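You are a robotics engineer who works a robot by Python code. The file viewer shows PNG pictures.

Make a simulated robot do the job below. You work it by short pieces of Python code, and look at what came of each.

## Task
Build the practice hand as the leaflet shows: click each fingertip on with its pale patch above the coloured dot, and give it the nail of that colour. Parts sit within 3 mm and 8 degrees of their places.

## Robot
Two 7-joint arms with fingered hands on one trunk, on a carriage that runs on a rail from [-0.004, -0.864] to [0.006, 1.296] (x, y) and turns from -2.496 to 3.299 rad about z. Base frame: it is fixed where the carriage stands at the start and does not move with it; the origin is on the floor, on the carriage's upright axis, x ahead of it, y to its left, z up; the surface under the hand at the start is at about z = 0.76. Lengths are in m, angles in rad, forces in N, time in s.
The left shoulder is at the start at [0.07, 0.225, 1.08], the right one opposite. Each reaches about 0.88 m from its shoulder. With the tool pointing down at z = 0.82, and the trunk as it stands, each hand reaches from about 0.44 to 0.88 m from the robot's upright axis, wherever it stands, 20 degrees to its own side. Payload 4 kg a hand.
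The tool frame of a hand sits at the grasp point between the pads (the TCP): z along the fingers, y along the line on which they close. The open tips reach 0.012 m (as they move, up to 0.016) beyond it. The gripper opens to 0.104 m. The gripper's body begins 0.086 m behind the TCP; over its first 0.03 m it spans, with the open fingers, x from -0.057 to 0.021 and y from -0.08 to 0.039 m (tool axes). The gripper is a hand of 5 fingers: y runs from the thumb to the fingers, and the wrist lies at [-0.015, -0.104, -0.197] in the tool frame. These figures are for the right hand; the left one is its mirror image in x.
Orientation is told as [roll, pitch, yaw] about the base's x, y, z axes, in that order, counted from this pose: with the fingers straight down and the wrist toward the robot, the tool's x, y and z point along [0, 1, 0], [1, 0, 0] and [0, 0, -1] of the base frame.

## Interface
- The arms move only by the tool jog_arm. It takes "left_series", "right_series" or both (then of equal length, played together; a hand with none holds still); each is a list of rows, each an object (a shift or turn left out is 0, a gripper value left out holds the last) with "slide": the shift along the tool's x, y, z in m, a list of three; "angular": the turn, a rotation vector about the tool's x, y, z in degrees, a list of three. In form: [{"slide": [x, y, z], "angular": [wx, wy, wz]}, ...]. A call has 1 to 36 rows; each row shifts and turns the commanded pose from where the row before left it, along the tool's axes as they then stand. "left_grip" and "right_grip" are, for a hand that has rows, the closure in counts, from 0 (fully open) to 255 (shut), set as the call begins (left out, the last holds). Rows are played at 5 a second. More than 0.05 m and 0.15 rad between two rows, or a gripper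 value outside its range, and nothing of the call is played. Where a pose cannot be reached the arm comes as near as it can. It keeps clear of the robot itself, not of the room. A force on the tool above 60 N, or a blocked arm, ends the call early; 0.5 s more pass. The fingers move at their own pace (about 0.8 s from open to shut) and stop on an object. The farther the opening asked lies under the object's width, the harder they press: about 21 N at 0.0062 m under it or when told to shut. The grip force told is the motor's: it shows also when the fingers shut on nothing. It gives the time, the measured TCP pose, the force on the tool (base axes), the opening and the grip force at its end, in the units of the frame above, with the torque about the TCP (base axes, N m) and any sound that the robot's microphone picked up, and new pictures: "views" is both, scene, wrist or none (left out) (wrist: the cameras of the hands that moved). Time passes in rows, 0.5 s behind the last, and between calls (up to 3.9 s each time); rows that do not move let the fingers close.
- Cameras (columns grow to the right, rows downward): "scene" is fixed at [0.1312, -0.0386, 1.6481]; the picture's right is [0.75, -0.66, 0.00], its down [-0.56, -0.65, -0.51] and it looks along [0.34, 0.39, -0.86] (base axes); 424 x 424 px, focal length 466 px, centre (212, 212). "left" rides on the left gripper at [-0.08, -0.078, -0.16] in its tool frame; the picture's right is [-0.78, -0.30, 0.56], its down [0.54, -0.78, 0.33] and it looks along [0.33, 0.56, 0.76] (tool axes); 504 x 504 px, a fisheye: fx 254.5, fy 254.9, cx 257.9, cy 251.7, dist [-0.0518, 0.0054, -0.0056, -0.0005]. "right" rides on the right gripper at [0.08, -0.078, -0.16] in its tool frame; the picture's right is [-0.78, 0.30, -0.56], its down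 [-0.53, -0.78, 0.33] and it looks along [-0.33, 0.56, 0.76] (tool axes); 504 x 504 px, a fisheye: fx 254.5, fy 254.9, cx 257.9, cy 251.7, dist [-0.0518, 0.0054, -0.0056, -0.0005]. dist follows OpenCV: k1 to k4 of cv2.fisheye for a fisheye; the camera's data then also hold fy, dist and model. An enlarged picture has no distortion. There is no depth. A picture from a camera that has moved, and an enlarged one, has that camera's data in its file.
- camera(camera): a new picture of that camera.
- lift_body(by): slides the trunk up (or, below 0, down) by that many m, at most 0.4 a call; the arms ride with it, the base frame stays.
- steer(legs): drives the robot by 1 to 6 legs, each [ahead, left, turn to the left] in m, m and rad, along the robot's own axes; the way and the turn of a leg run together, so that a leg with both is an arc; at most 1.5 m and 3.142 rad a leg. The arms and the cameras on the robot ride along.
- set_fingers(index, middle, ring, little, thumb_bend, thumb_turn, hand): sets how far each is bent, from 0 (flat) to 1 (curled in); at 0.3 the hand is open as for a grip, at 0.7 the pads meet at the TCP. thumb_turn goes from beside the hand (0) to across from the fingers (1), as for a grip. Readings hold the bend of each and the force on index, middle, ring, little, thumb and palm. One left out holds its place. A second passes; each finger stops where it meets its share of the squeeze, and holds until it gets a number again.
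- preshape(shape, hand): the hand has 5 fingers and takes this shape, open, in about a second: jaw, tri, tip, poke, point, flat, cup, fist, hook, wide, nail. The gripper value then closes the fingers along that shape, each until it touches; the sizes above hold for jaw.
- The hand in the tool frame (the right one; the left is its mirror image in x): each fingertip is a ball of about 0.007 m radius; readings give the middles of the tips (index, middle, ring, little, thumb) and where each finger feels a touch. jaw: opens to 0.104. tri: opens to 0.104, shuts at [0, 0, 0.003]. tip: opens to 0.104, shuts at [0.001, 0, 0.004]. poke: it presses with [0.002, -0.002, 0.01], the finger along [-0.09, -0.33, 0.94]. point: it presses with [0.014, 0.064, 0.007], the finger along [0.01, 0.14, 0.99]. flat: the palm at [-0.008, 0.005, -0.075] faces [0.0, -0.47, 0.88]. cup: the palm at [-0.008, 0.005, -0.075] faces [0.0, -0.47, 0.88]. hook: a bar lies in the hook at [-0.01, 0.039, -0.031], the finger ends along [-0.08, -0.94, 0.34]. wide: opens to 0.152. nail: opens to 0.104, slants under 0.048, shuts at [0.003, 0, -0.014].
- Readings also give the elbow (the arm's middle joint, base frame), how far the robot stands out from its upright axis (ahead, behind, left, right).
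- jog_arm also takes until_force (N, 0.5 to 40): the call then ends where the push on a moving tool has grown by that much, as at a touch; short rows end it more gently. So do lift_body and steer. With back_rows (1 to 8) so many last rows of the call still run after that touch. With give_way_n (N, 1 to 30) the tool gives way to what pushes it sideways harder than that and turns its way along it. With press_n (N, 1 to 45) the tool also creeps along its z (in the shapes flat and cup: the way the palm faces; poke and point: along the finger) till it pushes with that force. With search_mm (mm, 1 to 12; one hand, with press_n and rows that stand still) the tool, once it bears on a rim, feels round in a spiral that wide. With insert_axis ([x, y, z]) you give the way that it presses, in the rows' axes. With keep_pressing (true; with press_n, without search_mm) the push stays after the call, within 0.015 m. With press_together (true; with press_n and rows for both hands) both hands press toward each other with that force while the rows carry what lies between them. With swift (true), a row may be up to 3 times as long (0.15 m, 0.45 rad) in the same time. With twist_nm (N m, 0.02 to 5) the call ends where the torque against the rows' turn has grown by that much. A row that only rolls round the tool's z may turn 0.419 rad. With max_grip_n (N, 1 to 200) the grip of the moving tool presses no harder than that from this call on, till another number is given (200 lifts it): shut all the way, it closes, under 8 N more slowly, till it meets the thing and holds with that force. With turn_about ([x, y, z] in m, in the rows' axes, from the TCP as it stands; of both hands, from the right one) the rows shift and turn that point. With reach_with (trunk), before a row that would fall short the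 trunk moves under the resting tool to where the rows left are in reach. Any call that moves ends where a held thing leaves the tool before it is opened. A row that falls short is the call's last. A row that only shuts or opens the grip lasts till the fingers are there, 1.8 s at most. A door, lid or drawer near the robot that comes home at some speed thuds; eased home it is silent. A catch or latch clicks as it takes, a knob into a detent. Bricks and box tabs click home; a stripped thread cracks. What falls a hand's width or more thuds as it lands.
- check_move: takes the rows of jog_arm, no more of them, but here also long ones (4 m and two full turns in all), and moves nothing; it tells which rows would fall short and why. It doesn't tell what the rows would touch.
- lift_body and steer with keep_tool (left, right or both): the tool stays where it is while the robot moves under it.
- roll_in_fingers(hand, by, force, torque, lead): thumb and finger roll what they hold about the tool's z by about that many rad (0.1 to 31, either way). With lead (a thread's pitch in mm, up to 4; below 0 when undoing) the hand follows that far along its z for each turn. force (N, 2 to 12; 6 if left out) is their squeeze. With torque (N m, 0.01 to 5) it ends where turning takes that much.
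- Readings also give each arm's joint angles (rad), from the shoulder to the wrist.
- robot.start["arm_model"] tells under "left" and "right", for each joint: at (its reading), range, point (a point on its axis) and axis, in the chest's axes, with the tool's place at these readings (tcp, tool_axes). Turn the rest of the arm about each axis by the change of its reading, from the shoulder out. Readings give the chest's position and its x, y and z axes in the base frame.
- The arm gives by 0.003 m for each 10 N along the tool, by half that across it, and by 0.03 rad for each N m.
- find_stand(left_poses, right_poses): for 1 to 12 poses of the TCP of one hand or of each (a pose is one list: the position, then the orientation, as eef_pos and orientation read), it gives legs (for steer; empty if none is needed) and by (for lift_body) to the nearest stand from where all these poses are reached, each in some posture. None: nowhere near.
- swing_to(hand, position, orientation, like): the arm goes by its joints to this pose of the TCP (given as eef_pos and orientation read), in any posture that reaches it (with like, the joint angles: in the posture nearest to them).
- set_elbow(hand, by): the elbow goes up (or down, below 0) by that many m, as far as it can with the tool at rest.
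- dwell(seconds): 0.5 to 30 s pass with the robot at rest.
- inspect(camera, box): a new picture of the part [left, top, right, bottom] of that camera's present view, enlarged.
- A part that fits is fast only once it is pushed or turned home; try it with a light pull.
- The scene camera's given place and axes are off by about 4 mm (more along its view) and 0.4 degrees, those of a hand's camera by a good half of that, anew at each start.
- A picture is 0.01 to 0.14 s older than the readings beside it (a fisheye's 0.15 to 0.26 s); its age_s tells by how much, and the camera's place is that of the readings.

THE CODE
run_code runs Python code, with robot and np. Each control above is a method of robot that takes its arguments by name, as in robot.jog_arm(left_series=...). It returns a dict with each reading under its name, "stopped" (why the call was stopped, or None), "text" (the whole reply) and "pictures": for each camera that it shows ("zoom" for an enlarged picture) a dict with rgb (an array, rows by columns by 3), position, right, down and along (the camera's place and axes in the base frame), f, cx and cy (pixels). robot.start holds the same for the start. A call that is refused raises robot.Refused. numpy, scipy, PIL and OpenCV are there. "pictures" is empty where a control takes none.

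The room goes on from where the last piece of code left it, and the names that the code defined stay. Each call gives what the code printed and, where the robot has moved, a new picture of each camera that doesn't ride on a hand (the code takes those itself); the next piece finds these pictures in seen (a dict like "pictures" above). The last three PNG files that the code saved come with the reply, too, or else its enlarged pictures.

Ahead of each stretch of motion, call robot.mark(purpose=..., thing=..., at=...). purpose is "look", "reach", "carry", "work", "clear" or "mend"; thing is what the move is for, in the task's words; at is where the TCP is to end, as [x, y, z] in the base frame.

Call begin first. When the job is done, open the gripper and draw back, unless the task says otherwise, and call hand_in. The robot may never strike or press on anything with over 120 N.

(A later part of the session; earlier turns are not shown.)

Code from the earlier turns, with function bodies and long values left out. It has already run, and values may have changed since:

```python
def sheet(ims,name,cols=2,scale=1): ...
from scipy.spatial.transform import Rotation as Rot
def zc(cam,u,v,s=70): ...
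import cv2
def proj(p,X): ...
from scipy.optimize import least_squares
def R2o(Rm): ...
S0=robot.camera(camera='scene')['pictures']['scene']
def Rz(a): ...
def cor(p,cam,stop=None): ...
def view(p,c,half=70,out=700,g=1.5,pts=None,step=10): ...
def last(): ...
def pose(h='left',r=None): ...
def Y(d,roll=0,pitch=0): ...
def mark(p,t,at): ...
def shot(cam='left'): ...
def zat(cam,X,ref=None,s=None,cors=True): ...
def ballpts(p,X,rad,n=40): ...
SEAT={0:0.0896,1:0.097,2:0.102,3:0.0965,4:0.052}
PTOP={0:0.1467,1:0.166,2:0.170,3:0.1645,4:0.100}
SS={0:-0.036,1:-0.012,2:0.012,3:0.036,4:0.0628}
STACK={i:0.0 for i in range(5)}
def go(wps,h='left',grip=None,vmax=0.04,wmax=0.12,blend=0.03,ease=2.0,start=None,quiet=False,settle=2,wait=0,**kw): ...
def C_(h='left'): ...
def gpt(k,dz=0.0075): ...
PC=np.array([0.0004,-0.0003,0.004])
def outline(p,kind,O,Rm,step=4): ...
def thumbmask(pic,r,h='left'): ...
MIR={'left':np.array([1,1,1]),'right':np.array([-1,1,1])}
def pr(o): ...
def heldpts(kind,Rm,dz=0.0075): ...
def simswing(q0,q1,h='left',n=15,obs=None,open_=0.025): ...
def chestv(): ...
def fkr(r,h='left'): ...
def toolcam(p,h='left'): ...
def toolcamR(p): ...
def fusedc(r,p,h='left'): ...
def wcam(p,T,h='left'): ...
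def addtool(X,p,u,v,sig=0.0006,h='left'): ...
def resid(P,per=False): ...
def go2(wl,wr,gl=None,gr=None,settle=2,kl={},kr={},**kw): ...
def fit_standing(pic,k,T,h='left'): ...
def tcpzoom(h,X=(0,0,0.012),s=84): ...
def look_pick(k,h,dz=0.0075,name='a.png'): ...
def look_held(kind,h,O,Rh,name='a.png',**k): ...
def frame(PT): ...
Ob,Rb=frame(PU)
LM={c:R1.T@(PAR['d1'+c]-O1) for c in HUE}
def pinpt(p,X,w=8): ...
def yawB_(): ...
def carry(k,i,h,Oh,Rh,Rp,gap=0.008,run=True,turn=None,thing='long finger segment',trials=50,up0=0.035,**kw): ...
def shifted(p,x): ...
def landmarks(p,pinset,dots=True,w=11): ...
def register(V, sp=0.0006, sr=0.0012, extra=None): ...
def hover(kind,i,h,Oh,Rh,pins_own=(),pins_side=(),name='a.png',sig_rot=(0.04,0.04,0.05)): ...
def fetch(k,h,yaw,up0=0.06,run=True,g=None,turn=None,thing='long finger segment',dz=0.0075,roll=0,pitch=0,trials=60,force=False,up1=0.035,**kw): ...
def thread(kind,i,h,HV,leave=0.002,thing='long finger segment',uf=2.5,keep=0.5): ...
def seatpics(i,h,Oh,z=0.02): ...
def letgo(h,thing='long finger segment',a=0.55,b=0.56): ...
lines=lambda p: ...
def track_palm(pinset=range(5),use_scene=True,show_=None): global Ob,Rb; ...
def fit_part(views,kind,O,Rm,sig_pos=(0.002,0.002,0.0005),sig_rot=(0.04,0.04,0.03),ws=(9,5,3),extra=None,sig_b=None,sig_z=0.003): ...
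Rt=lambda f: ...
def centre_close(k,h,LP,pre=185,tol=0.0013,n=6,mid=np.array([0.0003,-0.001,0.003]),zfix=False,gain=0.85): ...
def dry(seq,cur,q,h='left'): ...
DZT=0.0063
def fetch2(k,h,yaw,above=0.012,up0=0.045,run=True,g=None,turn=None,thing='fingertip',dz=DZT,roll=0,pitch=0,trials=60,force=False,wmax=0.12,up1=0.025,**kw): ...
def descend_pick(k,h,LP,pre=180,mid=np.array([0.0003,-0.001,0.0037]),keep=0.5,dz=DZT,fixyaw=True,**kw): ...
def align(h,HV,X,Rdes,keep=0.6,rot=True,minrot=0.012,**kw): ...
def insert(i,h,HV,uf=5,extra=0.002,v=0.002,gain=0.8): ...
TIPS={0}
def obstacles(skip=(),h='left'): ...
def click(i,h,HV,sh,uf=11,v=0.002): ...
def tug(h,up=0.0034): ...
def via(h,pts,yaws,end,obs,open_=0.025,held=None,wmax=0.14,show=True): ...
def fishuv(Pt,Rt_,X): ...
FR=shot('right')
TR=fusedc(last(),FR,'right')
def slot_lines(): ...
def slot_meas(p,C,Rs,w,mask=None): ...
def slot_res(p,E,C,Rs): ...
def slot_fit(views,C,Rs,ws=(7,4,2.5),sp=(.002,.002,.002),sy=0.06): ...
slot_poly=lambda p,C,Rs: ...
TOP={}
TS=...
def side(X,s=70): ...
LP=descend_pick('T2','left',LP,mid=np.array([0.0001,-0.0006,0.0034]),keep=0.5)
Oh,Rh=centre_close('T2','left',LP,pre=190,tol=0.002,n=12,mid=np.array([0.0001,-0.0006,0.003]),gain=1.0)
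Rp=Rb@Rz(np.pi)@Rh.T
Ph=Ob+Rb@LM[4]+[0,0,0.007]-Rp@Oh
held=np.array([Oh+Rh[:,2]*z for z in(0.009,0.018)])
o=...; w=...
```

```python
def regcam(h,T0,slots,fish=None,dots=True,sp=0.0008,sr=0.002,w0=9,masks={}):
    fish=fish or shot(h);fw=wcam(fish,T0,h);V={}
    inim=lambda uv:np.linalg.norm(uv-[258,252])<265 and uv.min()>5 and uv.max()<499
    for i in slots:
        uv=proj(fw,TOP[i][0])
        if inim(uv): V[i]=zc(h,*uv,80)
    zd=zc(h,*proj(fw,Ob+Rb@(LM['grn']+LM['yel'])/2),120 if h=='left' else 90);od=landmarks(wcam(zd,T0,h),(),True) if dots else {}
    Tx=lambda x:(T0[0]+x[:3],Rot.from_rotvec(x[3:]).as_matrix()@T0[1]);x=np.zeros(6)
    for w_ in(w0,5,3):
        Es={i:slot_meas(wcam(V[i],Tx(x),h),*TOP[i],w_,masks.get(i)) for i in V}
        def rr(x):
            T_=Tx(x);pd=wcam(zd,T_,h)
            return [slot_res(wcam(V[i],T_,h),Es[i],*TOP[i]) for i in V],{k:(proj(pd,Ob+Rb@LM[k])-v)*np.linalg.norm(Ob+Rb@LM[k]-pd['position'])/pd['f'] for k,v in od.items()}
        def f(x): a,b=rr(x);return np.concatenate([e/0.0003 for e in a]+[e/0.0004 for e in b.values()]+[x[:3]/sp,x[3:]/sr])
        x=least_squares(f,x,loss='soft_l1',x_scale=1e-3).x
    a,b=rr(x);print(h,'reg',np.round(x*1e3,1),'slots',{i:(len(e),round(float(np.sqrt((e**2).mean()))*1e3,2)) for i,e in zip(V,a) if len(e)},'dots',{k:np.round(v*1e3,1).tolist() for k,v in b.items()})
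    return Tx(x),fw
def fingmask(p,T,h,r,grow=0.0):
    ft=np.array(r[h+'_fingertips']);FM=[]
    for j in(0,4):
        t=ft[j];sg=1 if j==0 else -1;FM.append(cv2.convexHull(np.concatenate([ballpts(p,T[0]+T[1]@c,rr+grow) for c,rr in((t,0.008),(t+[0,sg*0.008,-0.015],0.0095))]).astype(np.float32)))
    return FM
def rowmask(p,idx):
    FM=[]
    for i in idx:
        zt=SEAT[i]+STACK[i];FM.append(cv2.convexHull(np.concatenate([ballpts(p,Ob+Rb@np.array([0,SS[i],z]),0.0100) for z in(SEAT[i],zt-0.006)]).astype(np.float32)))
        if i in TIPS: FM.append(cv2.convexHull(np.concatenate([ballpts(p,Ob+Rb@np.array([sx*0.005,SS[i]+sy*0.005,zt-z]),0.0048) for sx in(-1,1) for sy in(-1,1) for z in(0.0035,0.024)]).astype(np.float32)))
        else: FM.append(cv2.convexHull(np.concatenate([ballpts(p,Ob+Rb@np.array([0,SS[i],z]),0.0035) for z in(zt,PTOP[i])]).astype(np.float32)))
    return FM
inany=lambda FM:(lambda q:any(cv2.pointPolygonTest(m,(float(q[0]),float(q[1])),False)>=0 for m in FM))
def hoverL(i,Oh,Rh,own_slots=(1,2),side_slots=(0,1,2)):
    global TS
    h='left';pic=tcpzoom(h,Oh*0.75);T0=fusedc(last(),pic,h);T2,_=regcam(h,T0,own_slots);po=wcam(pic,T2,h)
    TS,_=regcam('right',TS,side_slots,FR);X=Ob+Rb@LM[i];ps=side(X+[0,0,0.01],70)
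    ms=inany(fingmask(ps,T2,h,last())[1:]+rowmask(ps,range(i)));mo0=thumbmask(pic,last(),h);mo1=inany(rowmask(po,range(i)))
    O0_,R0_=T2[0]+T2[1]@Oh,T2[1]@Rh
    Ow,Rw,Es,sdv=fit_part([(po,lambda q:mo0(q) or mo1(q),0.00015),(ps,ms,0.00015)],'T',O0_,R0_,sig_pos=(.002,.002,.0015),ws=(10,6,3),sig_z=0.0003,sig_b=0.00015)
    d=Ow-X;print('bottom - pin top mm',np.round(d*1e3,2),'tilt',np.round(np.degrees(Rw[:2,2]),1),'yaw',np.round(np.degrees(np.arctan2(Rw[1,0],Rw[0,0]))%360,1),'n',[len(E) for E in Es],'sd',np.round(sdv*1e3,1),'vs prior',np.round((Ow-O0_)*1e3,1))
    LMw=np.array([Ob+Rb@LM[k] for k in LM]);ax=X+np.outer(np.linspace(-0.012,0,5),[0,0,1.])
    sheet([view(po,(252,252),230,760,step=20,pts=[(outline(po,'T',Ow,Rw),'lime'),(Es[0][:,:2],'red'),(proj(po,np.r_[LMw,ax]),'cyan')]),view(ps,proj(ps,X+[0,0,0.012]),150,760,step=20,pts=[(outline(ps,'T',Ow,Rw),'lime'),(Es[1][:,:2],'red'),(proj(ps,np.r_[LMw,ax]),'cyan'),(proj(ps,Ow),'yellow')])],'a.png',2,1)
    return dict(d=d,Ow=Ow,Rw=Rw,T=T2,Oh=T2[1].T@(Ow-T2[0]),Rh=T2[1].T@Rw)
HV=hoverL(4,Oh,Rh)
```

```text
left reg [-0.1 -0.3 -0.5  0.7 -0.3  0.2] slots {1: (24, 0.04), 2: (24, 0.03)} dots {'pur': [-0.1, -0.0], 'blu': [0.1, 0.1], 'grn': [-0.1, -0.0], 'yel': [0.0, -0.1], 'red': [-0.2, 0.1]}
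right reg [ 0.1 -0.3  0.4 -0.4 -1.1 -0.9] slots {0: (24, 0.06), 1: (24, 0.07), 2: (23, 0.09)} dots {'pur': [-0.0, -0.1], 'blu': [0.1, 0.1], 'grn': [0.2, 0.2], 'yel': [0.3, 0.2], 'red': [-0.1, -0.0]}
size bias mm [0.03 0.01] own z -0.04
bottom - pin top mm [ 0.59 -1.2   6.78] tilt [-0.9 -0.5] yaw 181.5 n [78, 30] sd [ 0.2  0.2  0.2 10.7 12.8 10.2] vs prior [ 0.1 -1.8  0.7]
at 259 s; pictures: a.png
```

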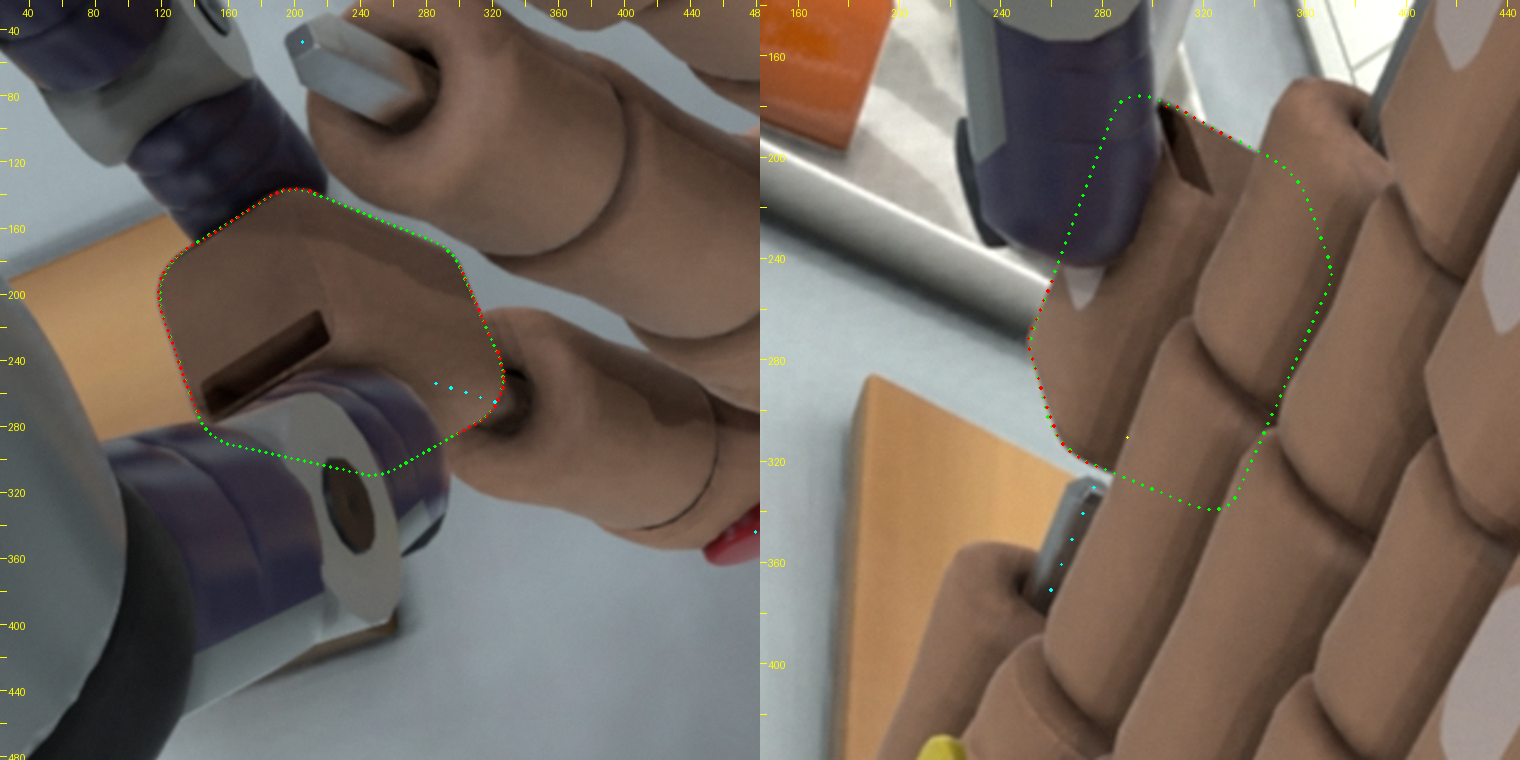

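```python
mark('work','fingertip',pose('left')[0]-[0,0,0.019])
r=align('left',HV,Ob+Rb@LM[4]+[0,0,0.003],Rb@Rz(np.pi),keep=0.6,rot=False)
HV=hoverL(4,HV['Oh'],HV['Rh'])
```

```text
shift [-0.59  1.2  -3.78] turn [0. 0. 0.] err [ 0.8  1.4 -0.5]
t 259.5 stop None pos [0.4468, 0.4915, 0.9382] ori [0.004, 0.025, 0.02] F [0.2, 0.6, 0.1] T [-0.02, -0.02, 0.01] w 0.0147 12.0
  ff [9.9, 0.0, 0.1, 0.1, 9.9, 0.0] bend [0.66, 1.0, 1.0, 1.0, 0.65, 1.0] q [1.637, 1.22, -1.653, 2.403, 0.977, -1.339, 1.283] elbow [0.2094, 0.794, 1.1491] chest 1.1409
  tips [[-0.0018, 0.0128, 0.0051], [0.0088, -0.0023, -0.0591], [0.0248, -0.0046, -0.0644], [0.0362, -0.0065, -0.0701], [-0.0017, -0.0141, 0.0032]]
   left_mean force [0.0, -0.2, 0.09]
   left_touch [[-0.0015, 0.0084, 0.0043], None, None, None, [-0.0025, -0.008, 0.0026]]
  err mm [ 0.79  0.54 -0.3 ] deg [-0.07 -0.01 -0.19]
left reg [ 0.4 -0.1 -0.5  0.9 -1.2 -0. ] slots {1: (24, 0.04), 2: (24, 0.03)} dots {'pur': [-0.1, -0.0], 'blu': [0.0, 0.1], 'grn': [-0.0, -0.1], 'yel': [-0.1, -0.1], 'red': [-0.2, -0.0]}
right reg [ 0.  -0.  -0.   0.  -0.3 -0.7] slots {0: (24, 0.06), 1: (24, 0.07), 2: (24, 0.09)} dots {'pur': [-0.0, -0.1], 'blu': [0.0, -0.0], 'grn': [0.2, 0.1], 'yel': [0.2, 0.2], 'red': [-0.1, -0.1]}
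size bias mm [0.04 0.01] own z -0.04
bottom - pin top mm [0.93 1.05 3.44] tilt [-1.2 -0.7] yaw 182.5 n [104, 30] sd [ 0.2  0.2  0.2  8.8  7.9 12.2] vs prior [0.1 0.1 0. ]
at 260 s; pictures: scene, a.png
```

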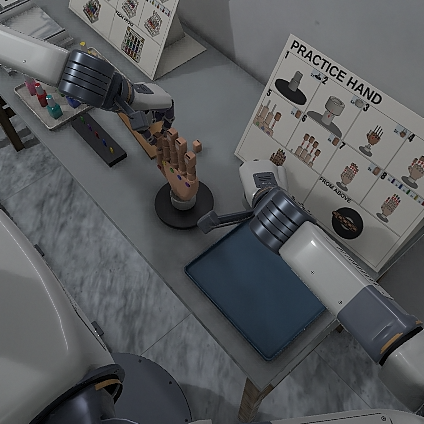

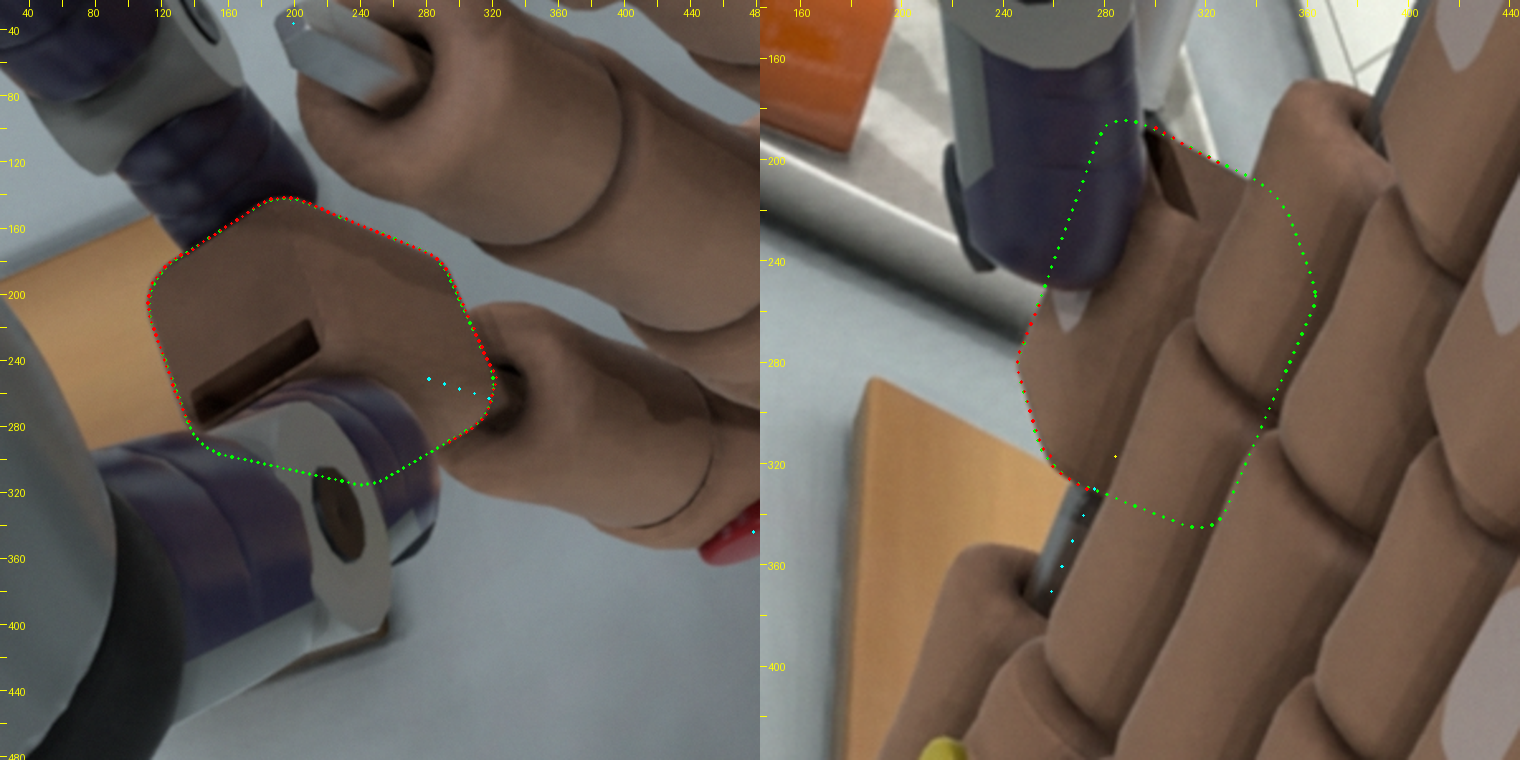

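```python
r=click(4,'left',HV,(-0.0008,-0.0006),uf=9)
HV2=hoverL(4,HV['Oh'],HV['Rh'])
```

```text
t 262.3 stop stopped in row 12 (left hand): the force on the tool changed by as much as was asked; the commanded pose now lies on the row's line, as far along as the tool got pos [0.4443, 0.4925, 0.9252] ori [0.004, 0.023, 0.02] F [0.7, 0.4, 2.1] T [-0.05, 0.02, 0.0] w 0.0159 13.4
  ff [12.8, 0.1, 0.0, 0.0, 12.7, 0.0] bend [0.66, 1.0, 1.0, 1.0, 0.65, 1.0] q [1.599, 1.22, -1.663, 2.405, 0.93, -1.325, 1.3] elbow [0.2086, 0.7932, 1.1415] chest 1.1408
  tips [[-0.0014, 0.0125, 0.0028], [0.0088, -0.0023, -0.0591], [0.0248, -0.0046, -0.0644], [0.0362, -0.0065, -0.0701], [-0.0014, -0.0133, 0.0014]]
   left_touch [[-0.0006, 0.009, 0.0023], None, None, None, [-0.0011, -0.0074, 0.002]]
  err mm [-0.91  2.14  9.34] deg [-0.07 -0.12 -0.19]
seat tcp z 0.9234 above seat mm 1.8 heard None
left reg [  1.   -1.5  -0.2   2.1  -2.5 -11.5] slots {1: (15, 0.14), 2: (16, 0.13)} dots {'pur': [0.1, -0.0], 'blu': [0.2, -0.1], 'grn': [0.0, -0.4], 'yel': [-0.1, -0.5], 'red': [-1.2, -0.0]}
right reg [-1.4 -2.4 -4.1 23.5 -2.4 -7.2] slots {0: (24, 0.1), 1: (24, 0.07), 2: (24, 0.1)} dots {'pur': [-0.1, -0.1], 'blu': [0.0, 0.0], 'grn': [0.2, 0.1], 'yel': [0.5, 0.1], 'red': [0.2, -0.0]}
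size bias mm [-0.   -0.05] own z -0.26
bottom - pin top mm [ 0.22  0.32 -8.33] tilt [-1.3 -1. ] yaw 181.1 n [102, 30] sd [ 0.3  0.2  0.2 10.5 15.  12.2] vs prior [0.4 0.7 1.2]
at 262 s; pictures: scene, a.png
```

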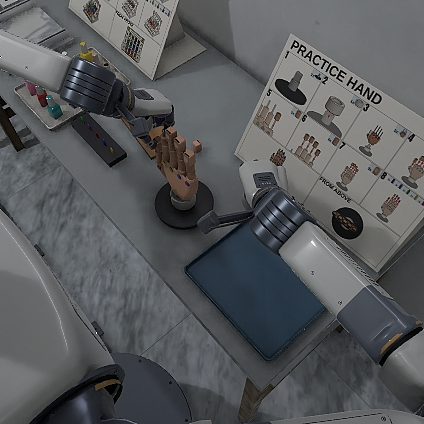

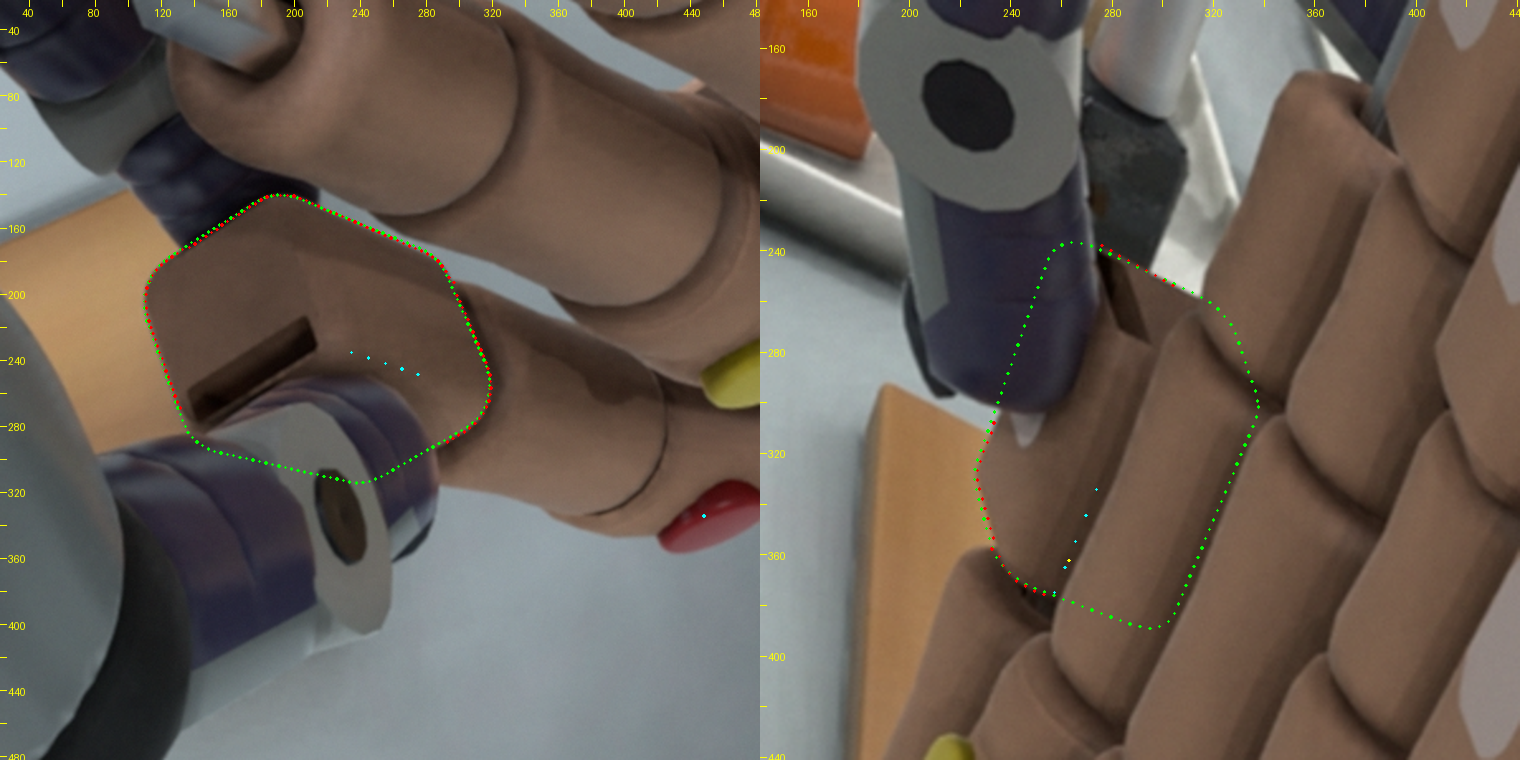

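```python
TS=(TR[0]+np.array([-0.0001,-0.0005,0.0009]),Rot.from_rotvec([-0.0006,-0.0017,-0.003]).as_matrix()@TR[1])
pb=side(np.r_[Ob[:2],0.79],160);psn=cor(zat('scene',np.r_[Ob[:2],0.79],ref=S0,s=80),'scene')
circ=lambda z,r_:np.array([[Ob[0]+r_*np.cos(a),Ob[1]+r_*np.sin(a),z] for a in np.linspace(0,6.28,48)])
sheet([view(pb,(252,252),252,800,pts=[(proj(pb,circ(0.76,0.065)),'lime')]),view(psn,(212,212),212,800,pts=[(proj(psn,circ(0.76,0.065)),'lime')])],'a.png',2,1)
print(last()['left_contact_force'],C_('left')[0])
```

```text
[0.7, 0.4, 2.1] [0.4451 0.4917 0.9243]
at 262 s; pictures: scene, a.png
```

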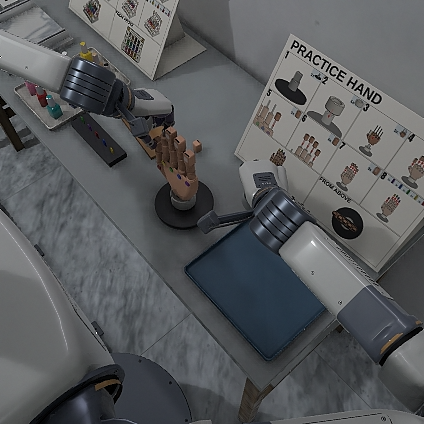

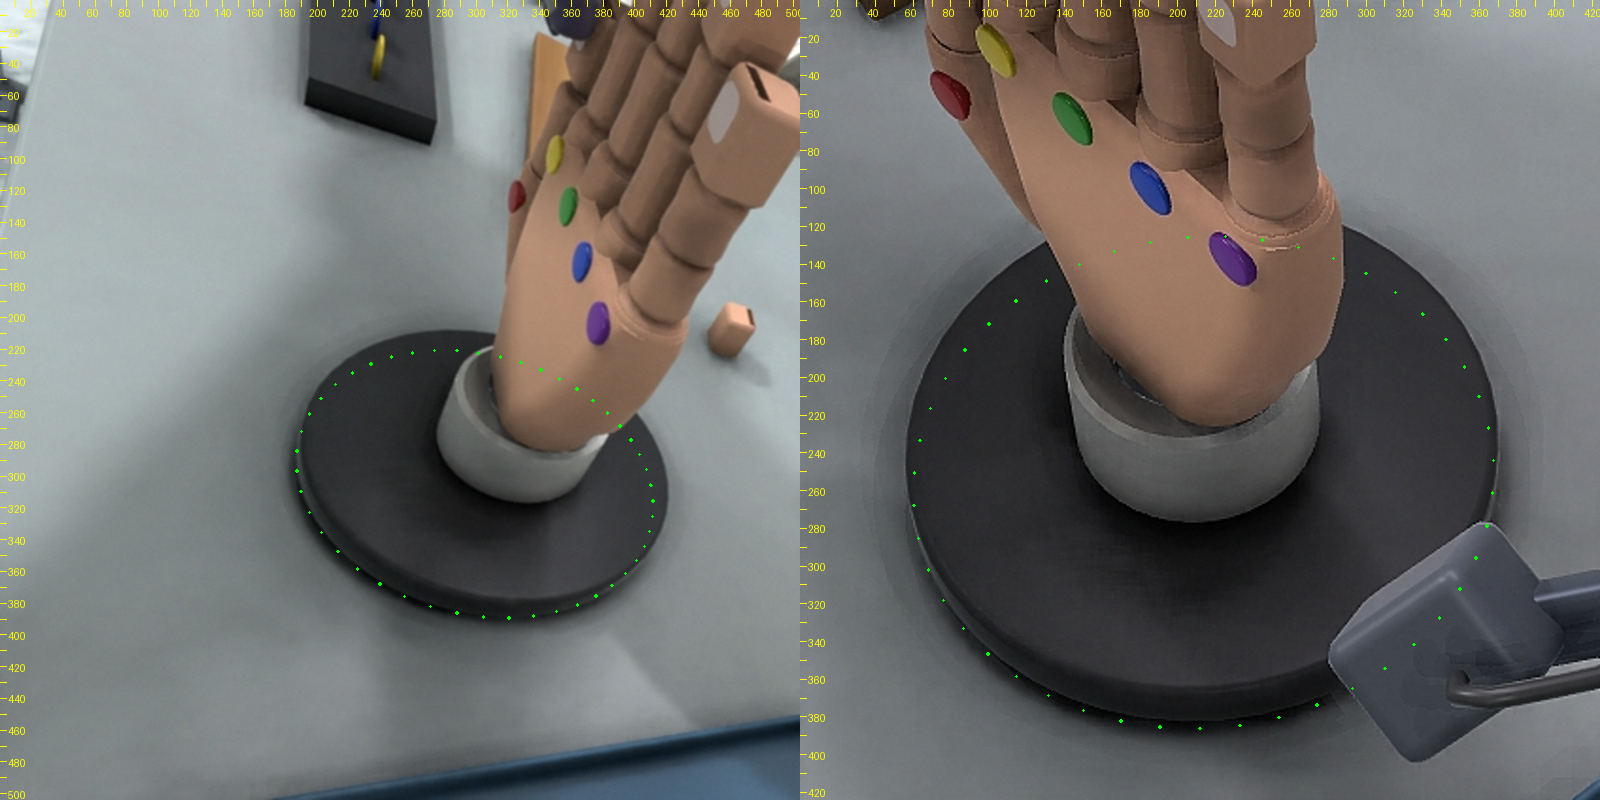

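```python
Cc=C_('left');P1=Cc[0]+[0.0004,-0.0003,-0.001]
r=go([(P1,Cc[1]),(P1-[0,0,0.011],Cc[1])],'left',vmax=0.0015,blend=0,ease=0.01,settle=0,until_force=10,max_grip_n=15)
TS0=TS;HV2=hoverL(4,HV2['Oh'],HV2['Rh']);TS=TS0
```

```text
t 264.3 stop stopped in row 7 (left hand): the force on the tool changed by as much as was asked; the commanded pose now lies on the row's line, as far along as the tool got pos [0.4453, 0.4914, 0.924] ori [0.004, 0.023, 0.02] F [0.3, 1.0, 3.1] T [0.03, -0.02, -0.01] w 0.0153 14.8
  ff [13.0, 0.1, 0.0, 0.0, 12.9, 0.1] bend [0.66, 1.0, 1.0, 1.0, 0.65, 1.0] q [1.59, 1.216, -1.662, 2.405, 0.922, -1.323, 1.302] elbow [0.2078, 0.7928, 1.1421] chest 1.1408
  tips [[-0.0018, 0.0131, 0.0031], [0.0088, -0.0023, -0.0591], [0.0248, -0.0046, -0.0644], [0.0362, -0.0065, -0.0701], [-0.0014, -0.0133, 0.0014]]
   left_touch [[-0.002, 0.0097, 0.0027], None, None, None, [-0.0008, -0.0083, 0.002]]
  err mm [-0.24 -0.03 11.7 ] deg [ 0.13 -0.09 -0.17]
left reg [ 1.2 -1.1 -0.4  2.1 -3.4 -5.7] slots {1: (15, 0.13), 2: (16, 0.12)} dots {'blu': [0.4, -0.1], 'grn': [0.1, -0.4], 'yel': [-0.2, -0.6], 'red': [-1.3, -0.2]}
right reg [-1.1 -2.5 -3.8 23.3 -3.5 -6.1] slots {0: (24, 0.1), 1: (24, 0.07), 2: (24, 0.09)} dots {'pur': [-0.1, -0.1], 'blu': [0.1, -0.0], 'grn': [0.2, 0.2], 'yel': [0.4, 0.1], 'red': [0.2, -0.1]}
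size bias mm [-0.06 -0.06] own z -0.3
bottom - pin top mm [ 0.27  0.17 -9.62] tilt [-1.7 -2.6] yaw 180.0 n [103, 28] sd [ 0.2  0.2  0.2 11.1 15.5 12.8] vs prior [-0.1  0.4  0.8]
at 264 s; pictures: scene, a.png
```

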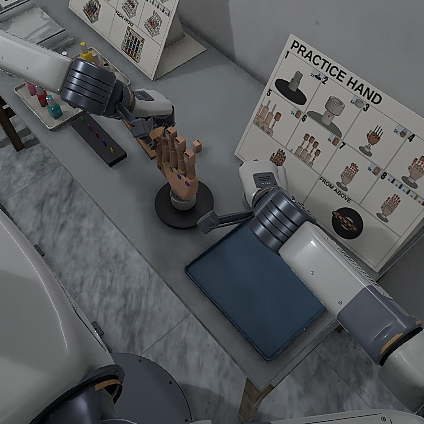

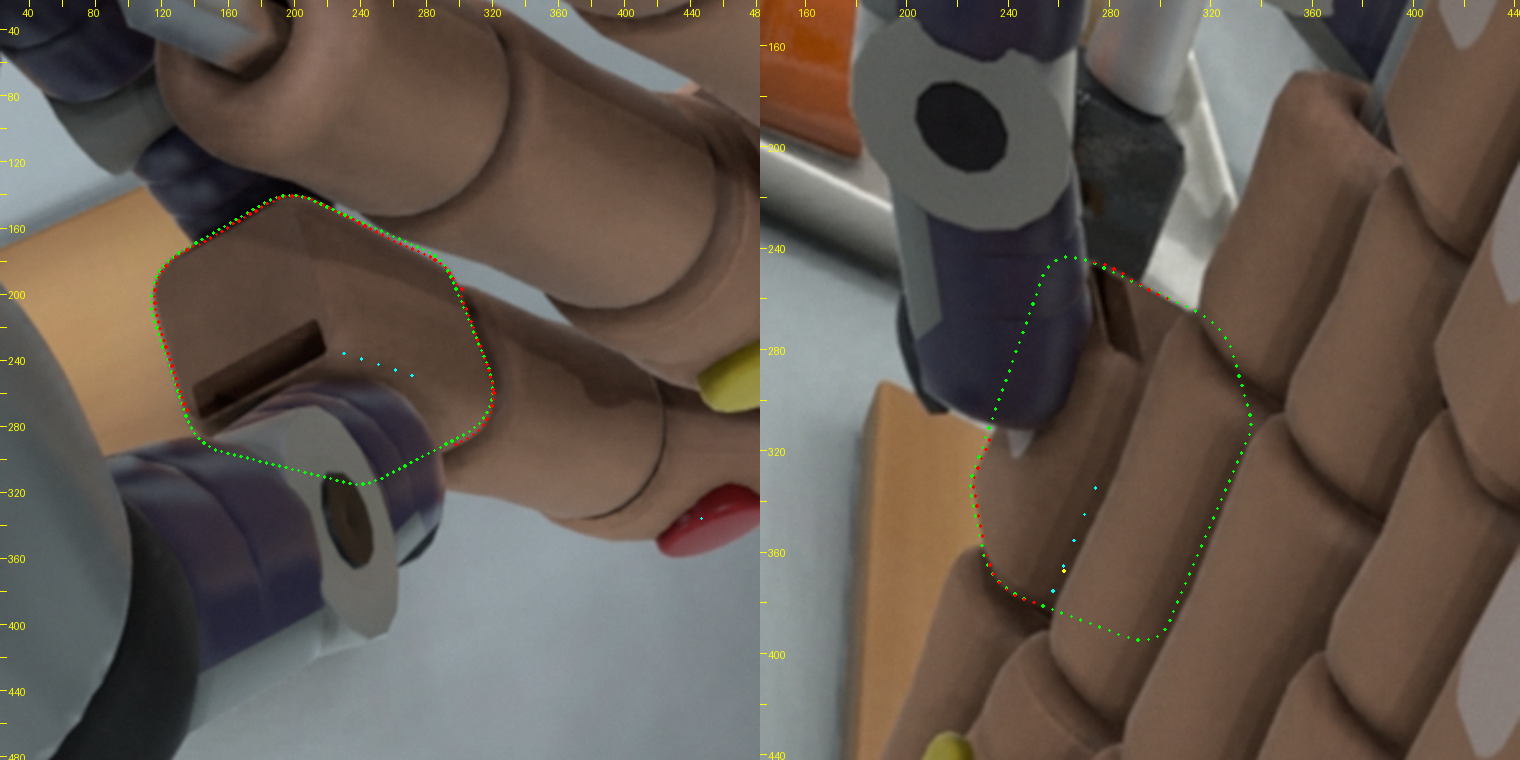

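```python
Cc=C_('left');print(Cc[0]);P1=Cc[0]+[0.0005,0.0009,-0.001]
r=go([(P1,Cc[1]),(P1-[0,0,0.0135],Cc[1])],'left',vmax=0.0015,blend=0,ease=0.01,settle=0,until_force=13,max_grip_n=19)
TS0=TS;HV2=hoverL(4,HV2['Oh'],HV2['Rh']);TS=TS0
```

```text
[0.4452 0.4913 0.9224]
t 266.8 stop stopped in row 9 (left hand): the force on the tool changed by as much as was asked; the commanded pose now lies on the row's line, as far along as the tool got pos [0.4463, 0.493, 0.9201] ori [0.004, 0.018, 0.022] F [0.6, 0.9, 3.8] T [0.02, -0.01, 0.02] w 0.0142 18.9
  ff [17.3, 0.1, 0.1, 0.1, 17.4, 0.1] bend [0.66, 1.0, 1.0, 1.0, 0.65, 1.0] q [1.574, 1.222, -1.66, 2.403, 0.904, -1.314, 1.302] elbow [0.2059, 0.7921, 1.1374] chest 1.1407
  tips [[-0.0008, 0.0123, 0.0035], [0.0088, -0.0023, -0.0591], [0.0248, -0.0046, -0.0644], [0.0362, -0.0065, -0.0701], [-0.0014, -0.0133, 0.0014]]
   left_touch [[-0.0014, 0.0082, 0.0036], None, None, None, [-0.001, -0.0084, 0.001]]
   heard snap
  err mm [ 0.55  0.75 12.24] deg [ 0.12 -0.41 -0.1 ]
left reg [ 0.7 -0.6 -0.8  0.4 -1.3 -0.4] slots {1: (2, 0.09), 2: (3, 0.15)} dots {'red': [-0.1, -0.7]}
right reg [-0.5 -0.8 -3.5 14.8 -6.2 -2.9] slots {0: (3, 0.7), 1: (15, 0.28), 2: (23, 0.28)} dots {'blu': [-0.2, 1.4], 'grn': [0.0, 0.9], 'yel': [0.4, 0.2], 'red': [0.2, -0.8]}
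size bias mm [ 0.02 -0.22] own z -0.22
bottom - pin top mm [  0.77   2.95 -14.22] tilt [-1.5 -0.1] yaw 181.9 n [99, 30] sd [ 0.2  0.2  0.2 10.1  8.7 12.5] vs prior [-0.2  0.2 -0.7]
at 267 s; pictures: scene, a.png
```

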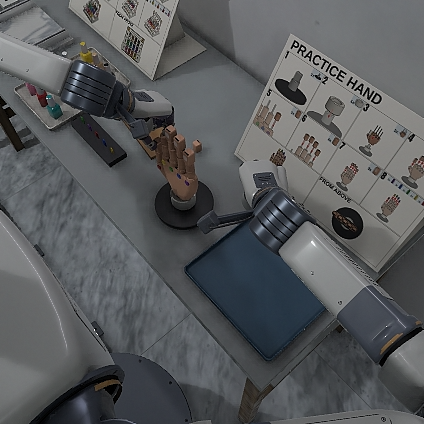

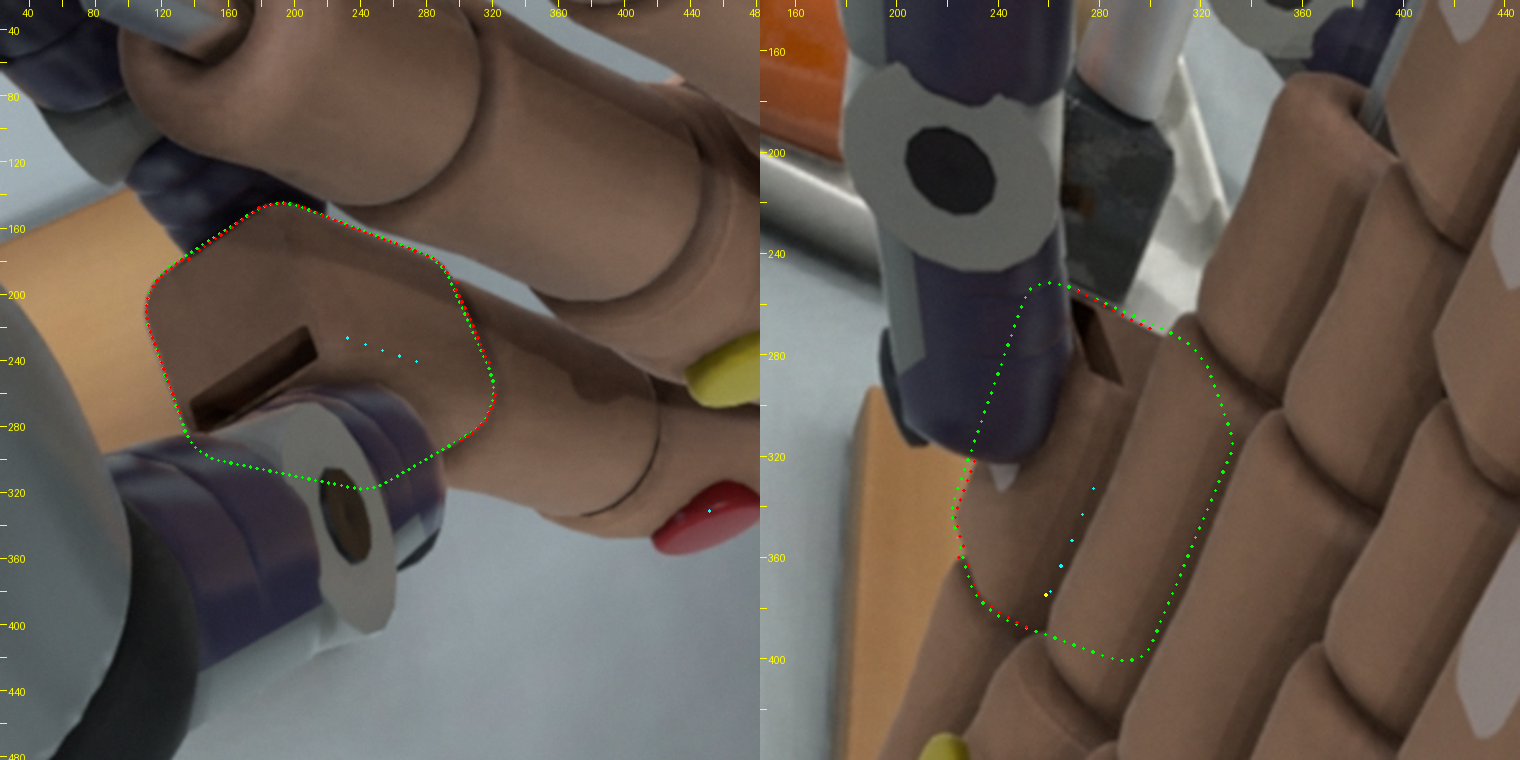

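```python
Cc=C_('left');print(Cc[0])
r=go([(np.array([0.4455,0.4898,0.9242]),Cc[1])],'left',vmax=0.002,blend=0,ease=0.01,settle=3)
TS0=TS;HV2=hoverL(4,HV2['Oh'],HV2['Rh']);TS=TS0
```

```text
[0.4457 0.4922 0.9181]
t 268.4 stop None pos [0.4449, 0.4889, 0.9232] ori [-0.003, 0.025, 0.02] F [-0.9, -1.1, -2.6] T [0.02, -0.03, -0.02] w 0.0137 19.1
  ff [16.9, 0.0, 0.0, 0.0, 16.5, 0.0] bend [0.66, 1.0, 1.0, 1.0, 0.65, 1.0] q [1.58, 1.216, -1.651, 2.407, 0.923, -1.323, 1.307] elbow [0.2089, 0.7933, 1.1401] chest 1.1409
  tips [[-0.0008, 0.0123, 0.0035], [0.0088, -0.0023, -0.0591], [0.0248, -0.0046, -0.0644], [0.0362, -0.0065, -0.0701], [-0.001, -0.0131, 0.0031]]
   left_mean force [0.05, -1.12, -2.12]
   left_touch [[-0.0017, 0.0084, 0.0038], None, None, None, [-0.0015, -0.0089, 0.002]]
  err mm [-0.6 -0.9 -1. ] deg [-0.29 -0.01 -0.13]
left reg [ 1.   0.6 -0.2 -1.9 -0.  -3.8] slots {1: (24, 0.09), 2: (24, 0.08)} dots {'pur': [0.4, 0.1], 'blu': [0.2, 0.1], 'grn': [0.1, -0.2], 'yel': [0.0, -0.4], 'red': [0.0, -0.5]}
right reg [-0.2 -0.1  0.6 -2.7 -0.2 -6.5] slots {0: (24, 0.1), 1: (24, 0.08), 2: (24, 0.08)} dots {'pur': [-0.3, -0.2], 'blu': [-0.1, 0.1], 'grn': [0.1, 0.2], 'yel': [0.3, 0.3], 'red': [0.0, 0.3]}
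size bias mm [-0.04 -0.13] own z -0.13
bottom - pin top mm [ -0.07   0.13 -11.79] tilt [-1.6 -0.6] yaw 181.9 n [97, 29] sd [ 0.2  0.2  0.2  9.5  9.6 12.4] vs prior [ 0.5  0.4 -1.5]
at 268 s; pictures: scene, a.png
```

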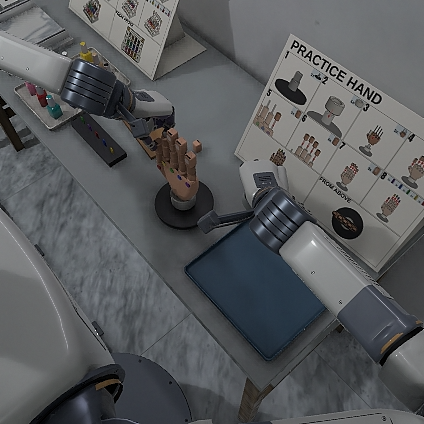

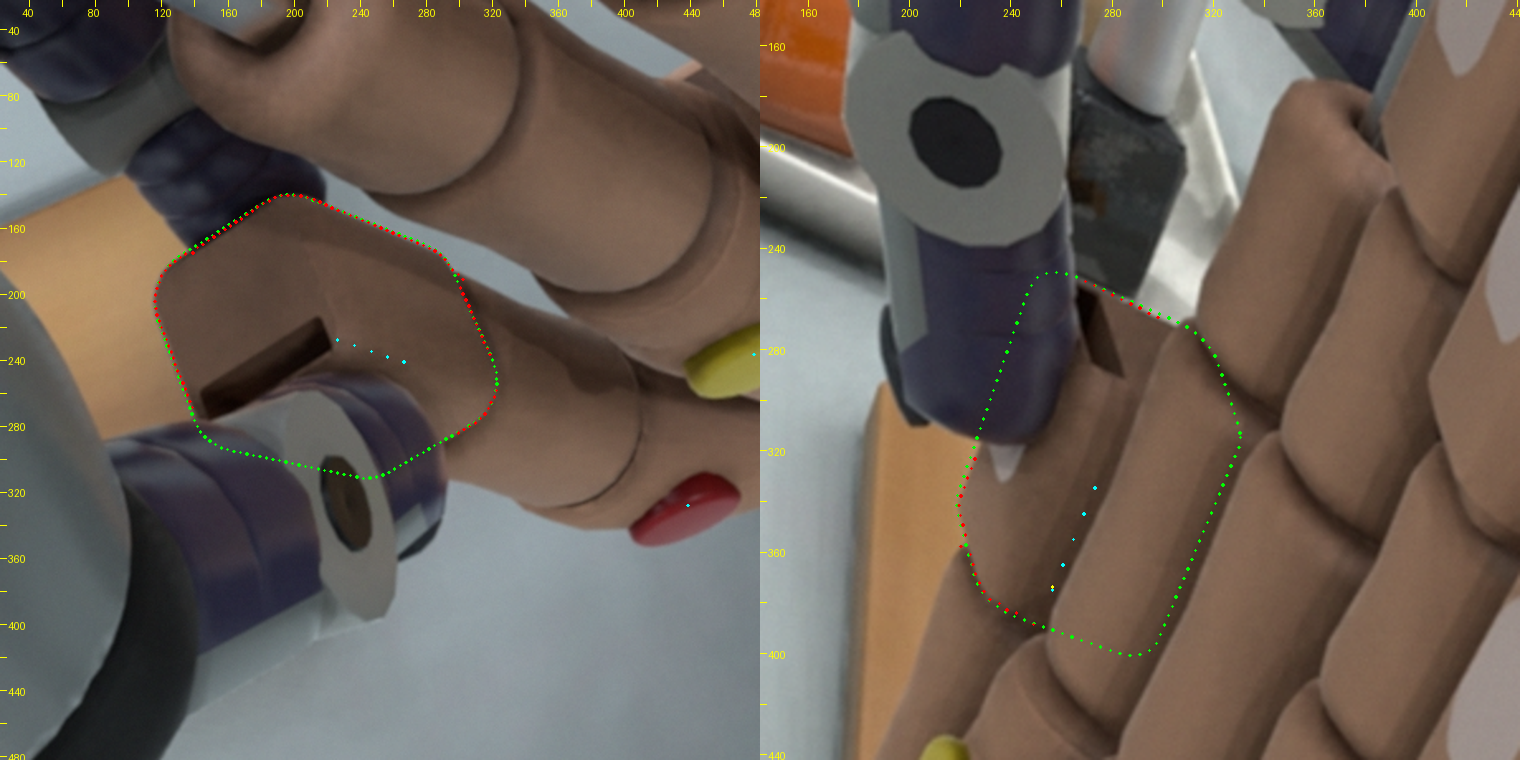

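```python
TIPS.add(4);STACK[4]=PTOP[4]-SEAT[4]-0.012+0.027
Rg=Y(-185.3);Pg=gpt('T1',DZT)-Rg@PC+[0,0,0.012];P0=C_('left')[0]
w,o=via('left',[(P0[0],P0[1]+0.002,0.952),(0.475,0.535,0.955),(0.545,0.55,0.895),(Pg[0],Pg[1]+0.001,0.825)],[0,-45,-125,-181],(Pg,Rg),obstacles(('T1',),'left'),wmax=0.13)
```

```text
n 29 len 0.27 slack 1.7 hand (np.float64(9.0), 'tip4', 45, 1.5) arm (np.float64(33.8), 'leaflet') qm 0.08 err 0.000 elbow [0.38 0.6  1.08] q [ 1.4   0.43 -1.75  0.83  1.82 -1.9  -2.83]
29 every row is in reach
left fingertips at the last pose, as now bent (base frame): [[0.559, 0.529, 0.794], [0.572, 0.518, 0.856], [0.573, 0.502, 0.862], [0.573, 0.49, 0.867], [0.583, 0.527, 0.794]]
[[ 1.59  1.22 -1.64  2.41  0.94 -1.33  1.29]
 [ 1.64  1.33 -1.61  2.35  1.11 -1.14  0.9 ]
 [ 1.64  1.39 -1.61  2.18  1.47 -0.95  0.21]
 [ 1.6   1.33 -1.6   1.96  1.85 -0.97 -0.46]
 [ 1.54  1.2  -1.58  1.72  2.08 -1.14 -0.99]
 [ 1.5   1.03 -1.56  1.47  2.18 -1.39 -1.42]
 [ 1.48  0.85 -1.57  1.21  2.17 -1.64 -1.8 ]
 [ 1.46  0.69 -1.61  1.04  2.08 -1.81 -2.16]
 [ 1.45  0.54 -1.68  0.91  1.95 -1.91 -2.53]
 [ 1.41  0.44 -1.74  0.84  1.83 -1.91 -2.81]]
at 268 s; pictures: scene
```

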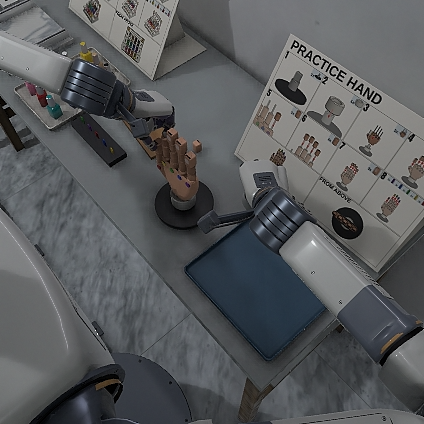

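```python
w,o=via('left',[(P0[0]+0.001,P0[1]+0.003,0.953),(0.50,0.515,0.955),(0.555,0.535,0.895),(Pg[0],Pg[1]+0.001,0.825)],[0,-35,-120,-181],(Pg,Rg),obstacles(('T1',),'left'),wmax=0.13)
assert o['slack']>-0.003 and o['err']<0.002 and o['arm'][0]>25
mark('reach','fingertip',Pg-[0,0,0.012]);r=go(w,'left',grip=168,wait=3,settle=2,vmax=0.04,wmax=0.13,ease=3)
LP=look_pick('T1','left',dz=DZT)
```

```text
n 29 len 0.27 slack 1.3 hand (np.float64(8.6), 'tip4', 45, 1.5) arm (np.float64(33.8), 'leaflet') qm 0.07 err 0.000 elbow [0.38 0.6  1.08] q [ 1.39  0.43 -1.73  0.83  1.8  -1.91 -2.83]
29 every row is in reach
left fingertips at the last pose, as now bent (base frame): [[0.559, 0.529, 0.793], [0.572, 0.518, 0.855], [0.573, 0.502, 0.861], [0.573, 0.49, 0.866], [0.583, 0.527, 0.793]]
[[ 1.6   1.22 -1.64  2.41  0.94 -1.33  1.29]
 [ 1.64  1.29 -1.61  2.31  1.11 -1.14  0.9 ]
 [ 1.63  1.29 -1.61  2.08  1.47 -0.95  0.22]
 [ 1.58  1.23 -1.59  1.88  1.82 -0.96 -0.43]
 [ 1.51  1.11 -1.55  1.65  2.07 -1.14 -0.98]
 [ 1.48  0.96 -1.53  1.4   2.16 -1.39 -1.41]
 [ 1.46  0.8  -1.55  1.16  2.15 -1.64 -1.79]
 [ 1.45  0.65 -1.59  1.    2.07 -1.81 -2.16]
 [ 1.43  0.52 -1.65  0.89  1.93 -1.92 -2.53]
 [ 1.4   0.44 -1.72  0.84  1.81 -1.92 -2.8 ]]
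t 276.2 stop None pos [0.5706, 0.5256, 0.7965] ori [0.001, -0.001, 3.052] F [-0.9, 0.0, 0.0] T [0.0, -0.03, 0.0] w 0.0373 0.2
  ff [0.1, 0.1, 0.1, 0.1, 0.0, 0.0] bend [0.56, 0.93, 0.95, 0.97, 0.56, 1.0] q [1.4, 0.431, -1.735, 0.827, 1.815, -1.909, -2.82] elbow [0.3844, 0.6049, 1.0805] chest 1.1376
  tips [[0.0, 0.0254, 0.0033], [0.0091, -0.0048, -0.0465], [0.0249, -0.0067, -0.0549], [0.0368, -0.0078, -0.0621], [0.0003, -0.0264, 0.0026]]
   left_mean force [0.19, 0.31, -0.24]
  err mm [ 0.09 -1.3  -0.29] deg [-0.05  0.06  0.17]
T1 world [0.5701 0.526  0.7601] vs map [-0.6 -0.5] (coarse [-0.  -0.1 -0. ] ) grasp pt in tool [0.0002 0.0003 0.0156] tips mid [ 0.0001 -0.0005  0.0029] yaw -5.216569014872223
at 276 s; pictures: scene, a.png
```

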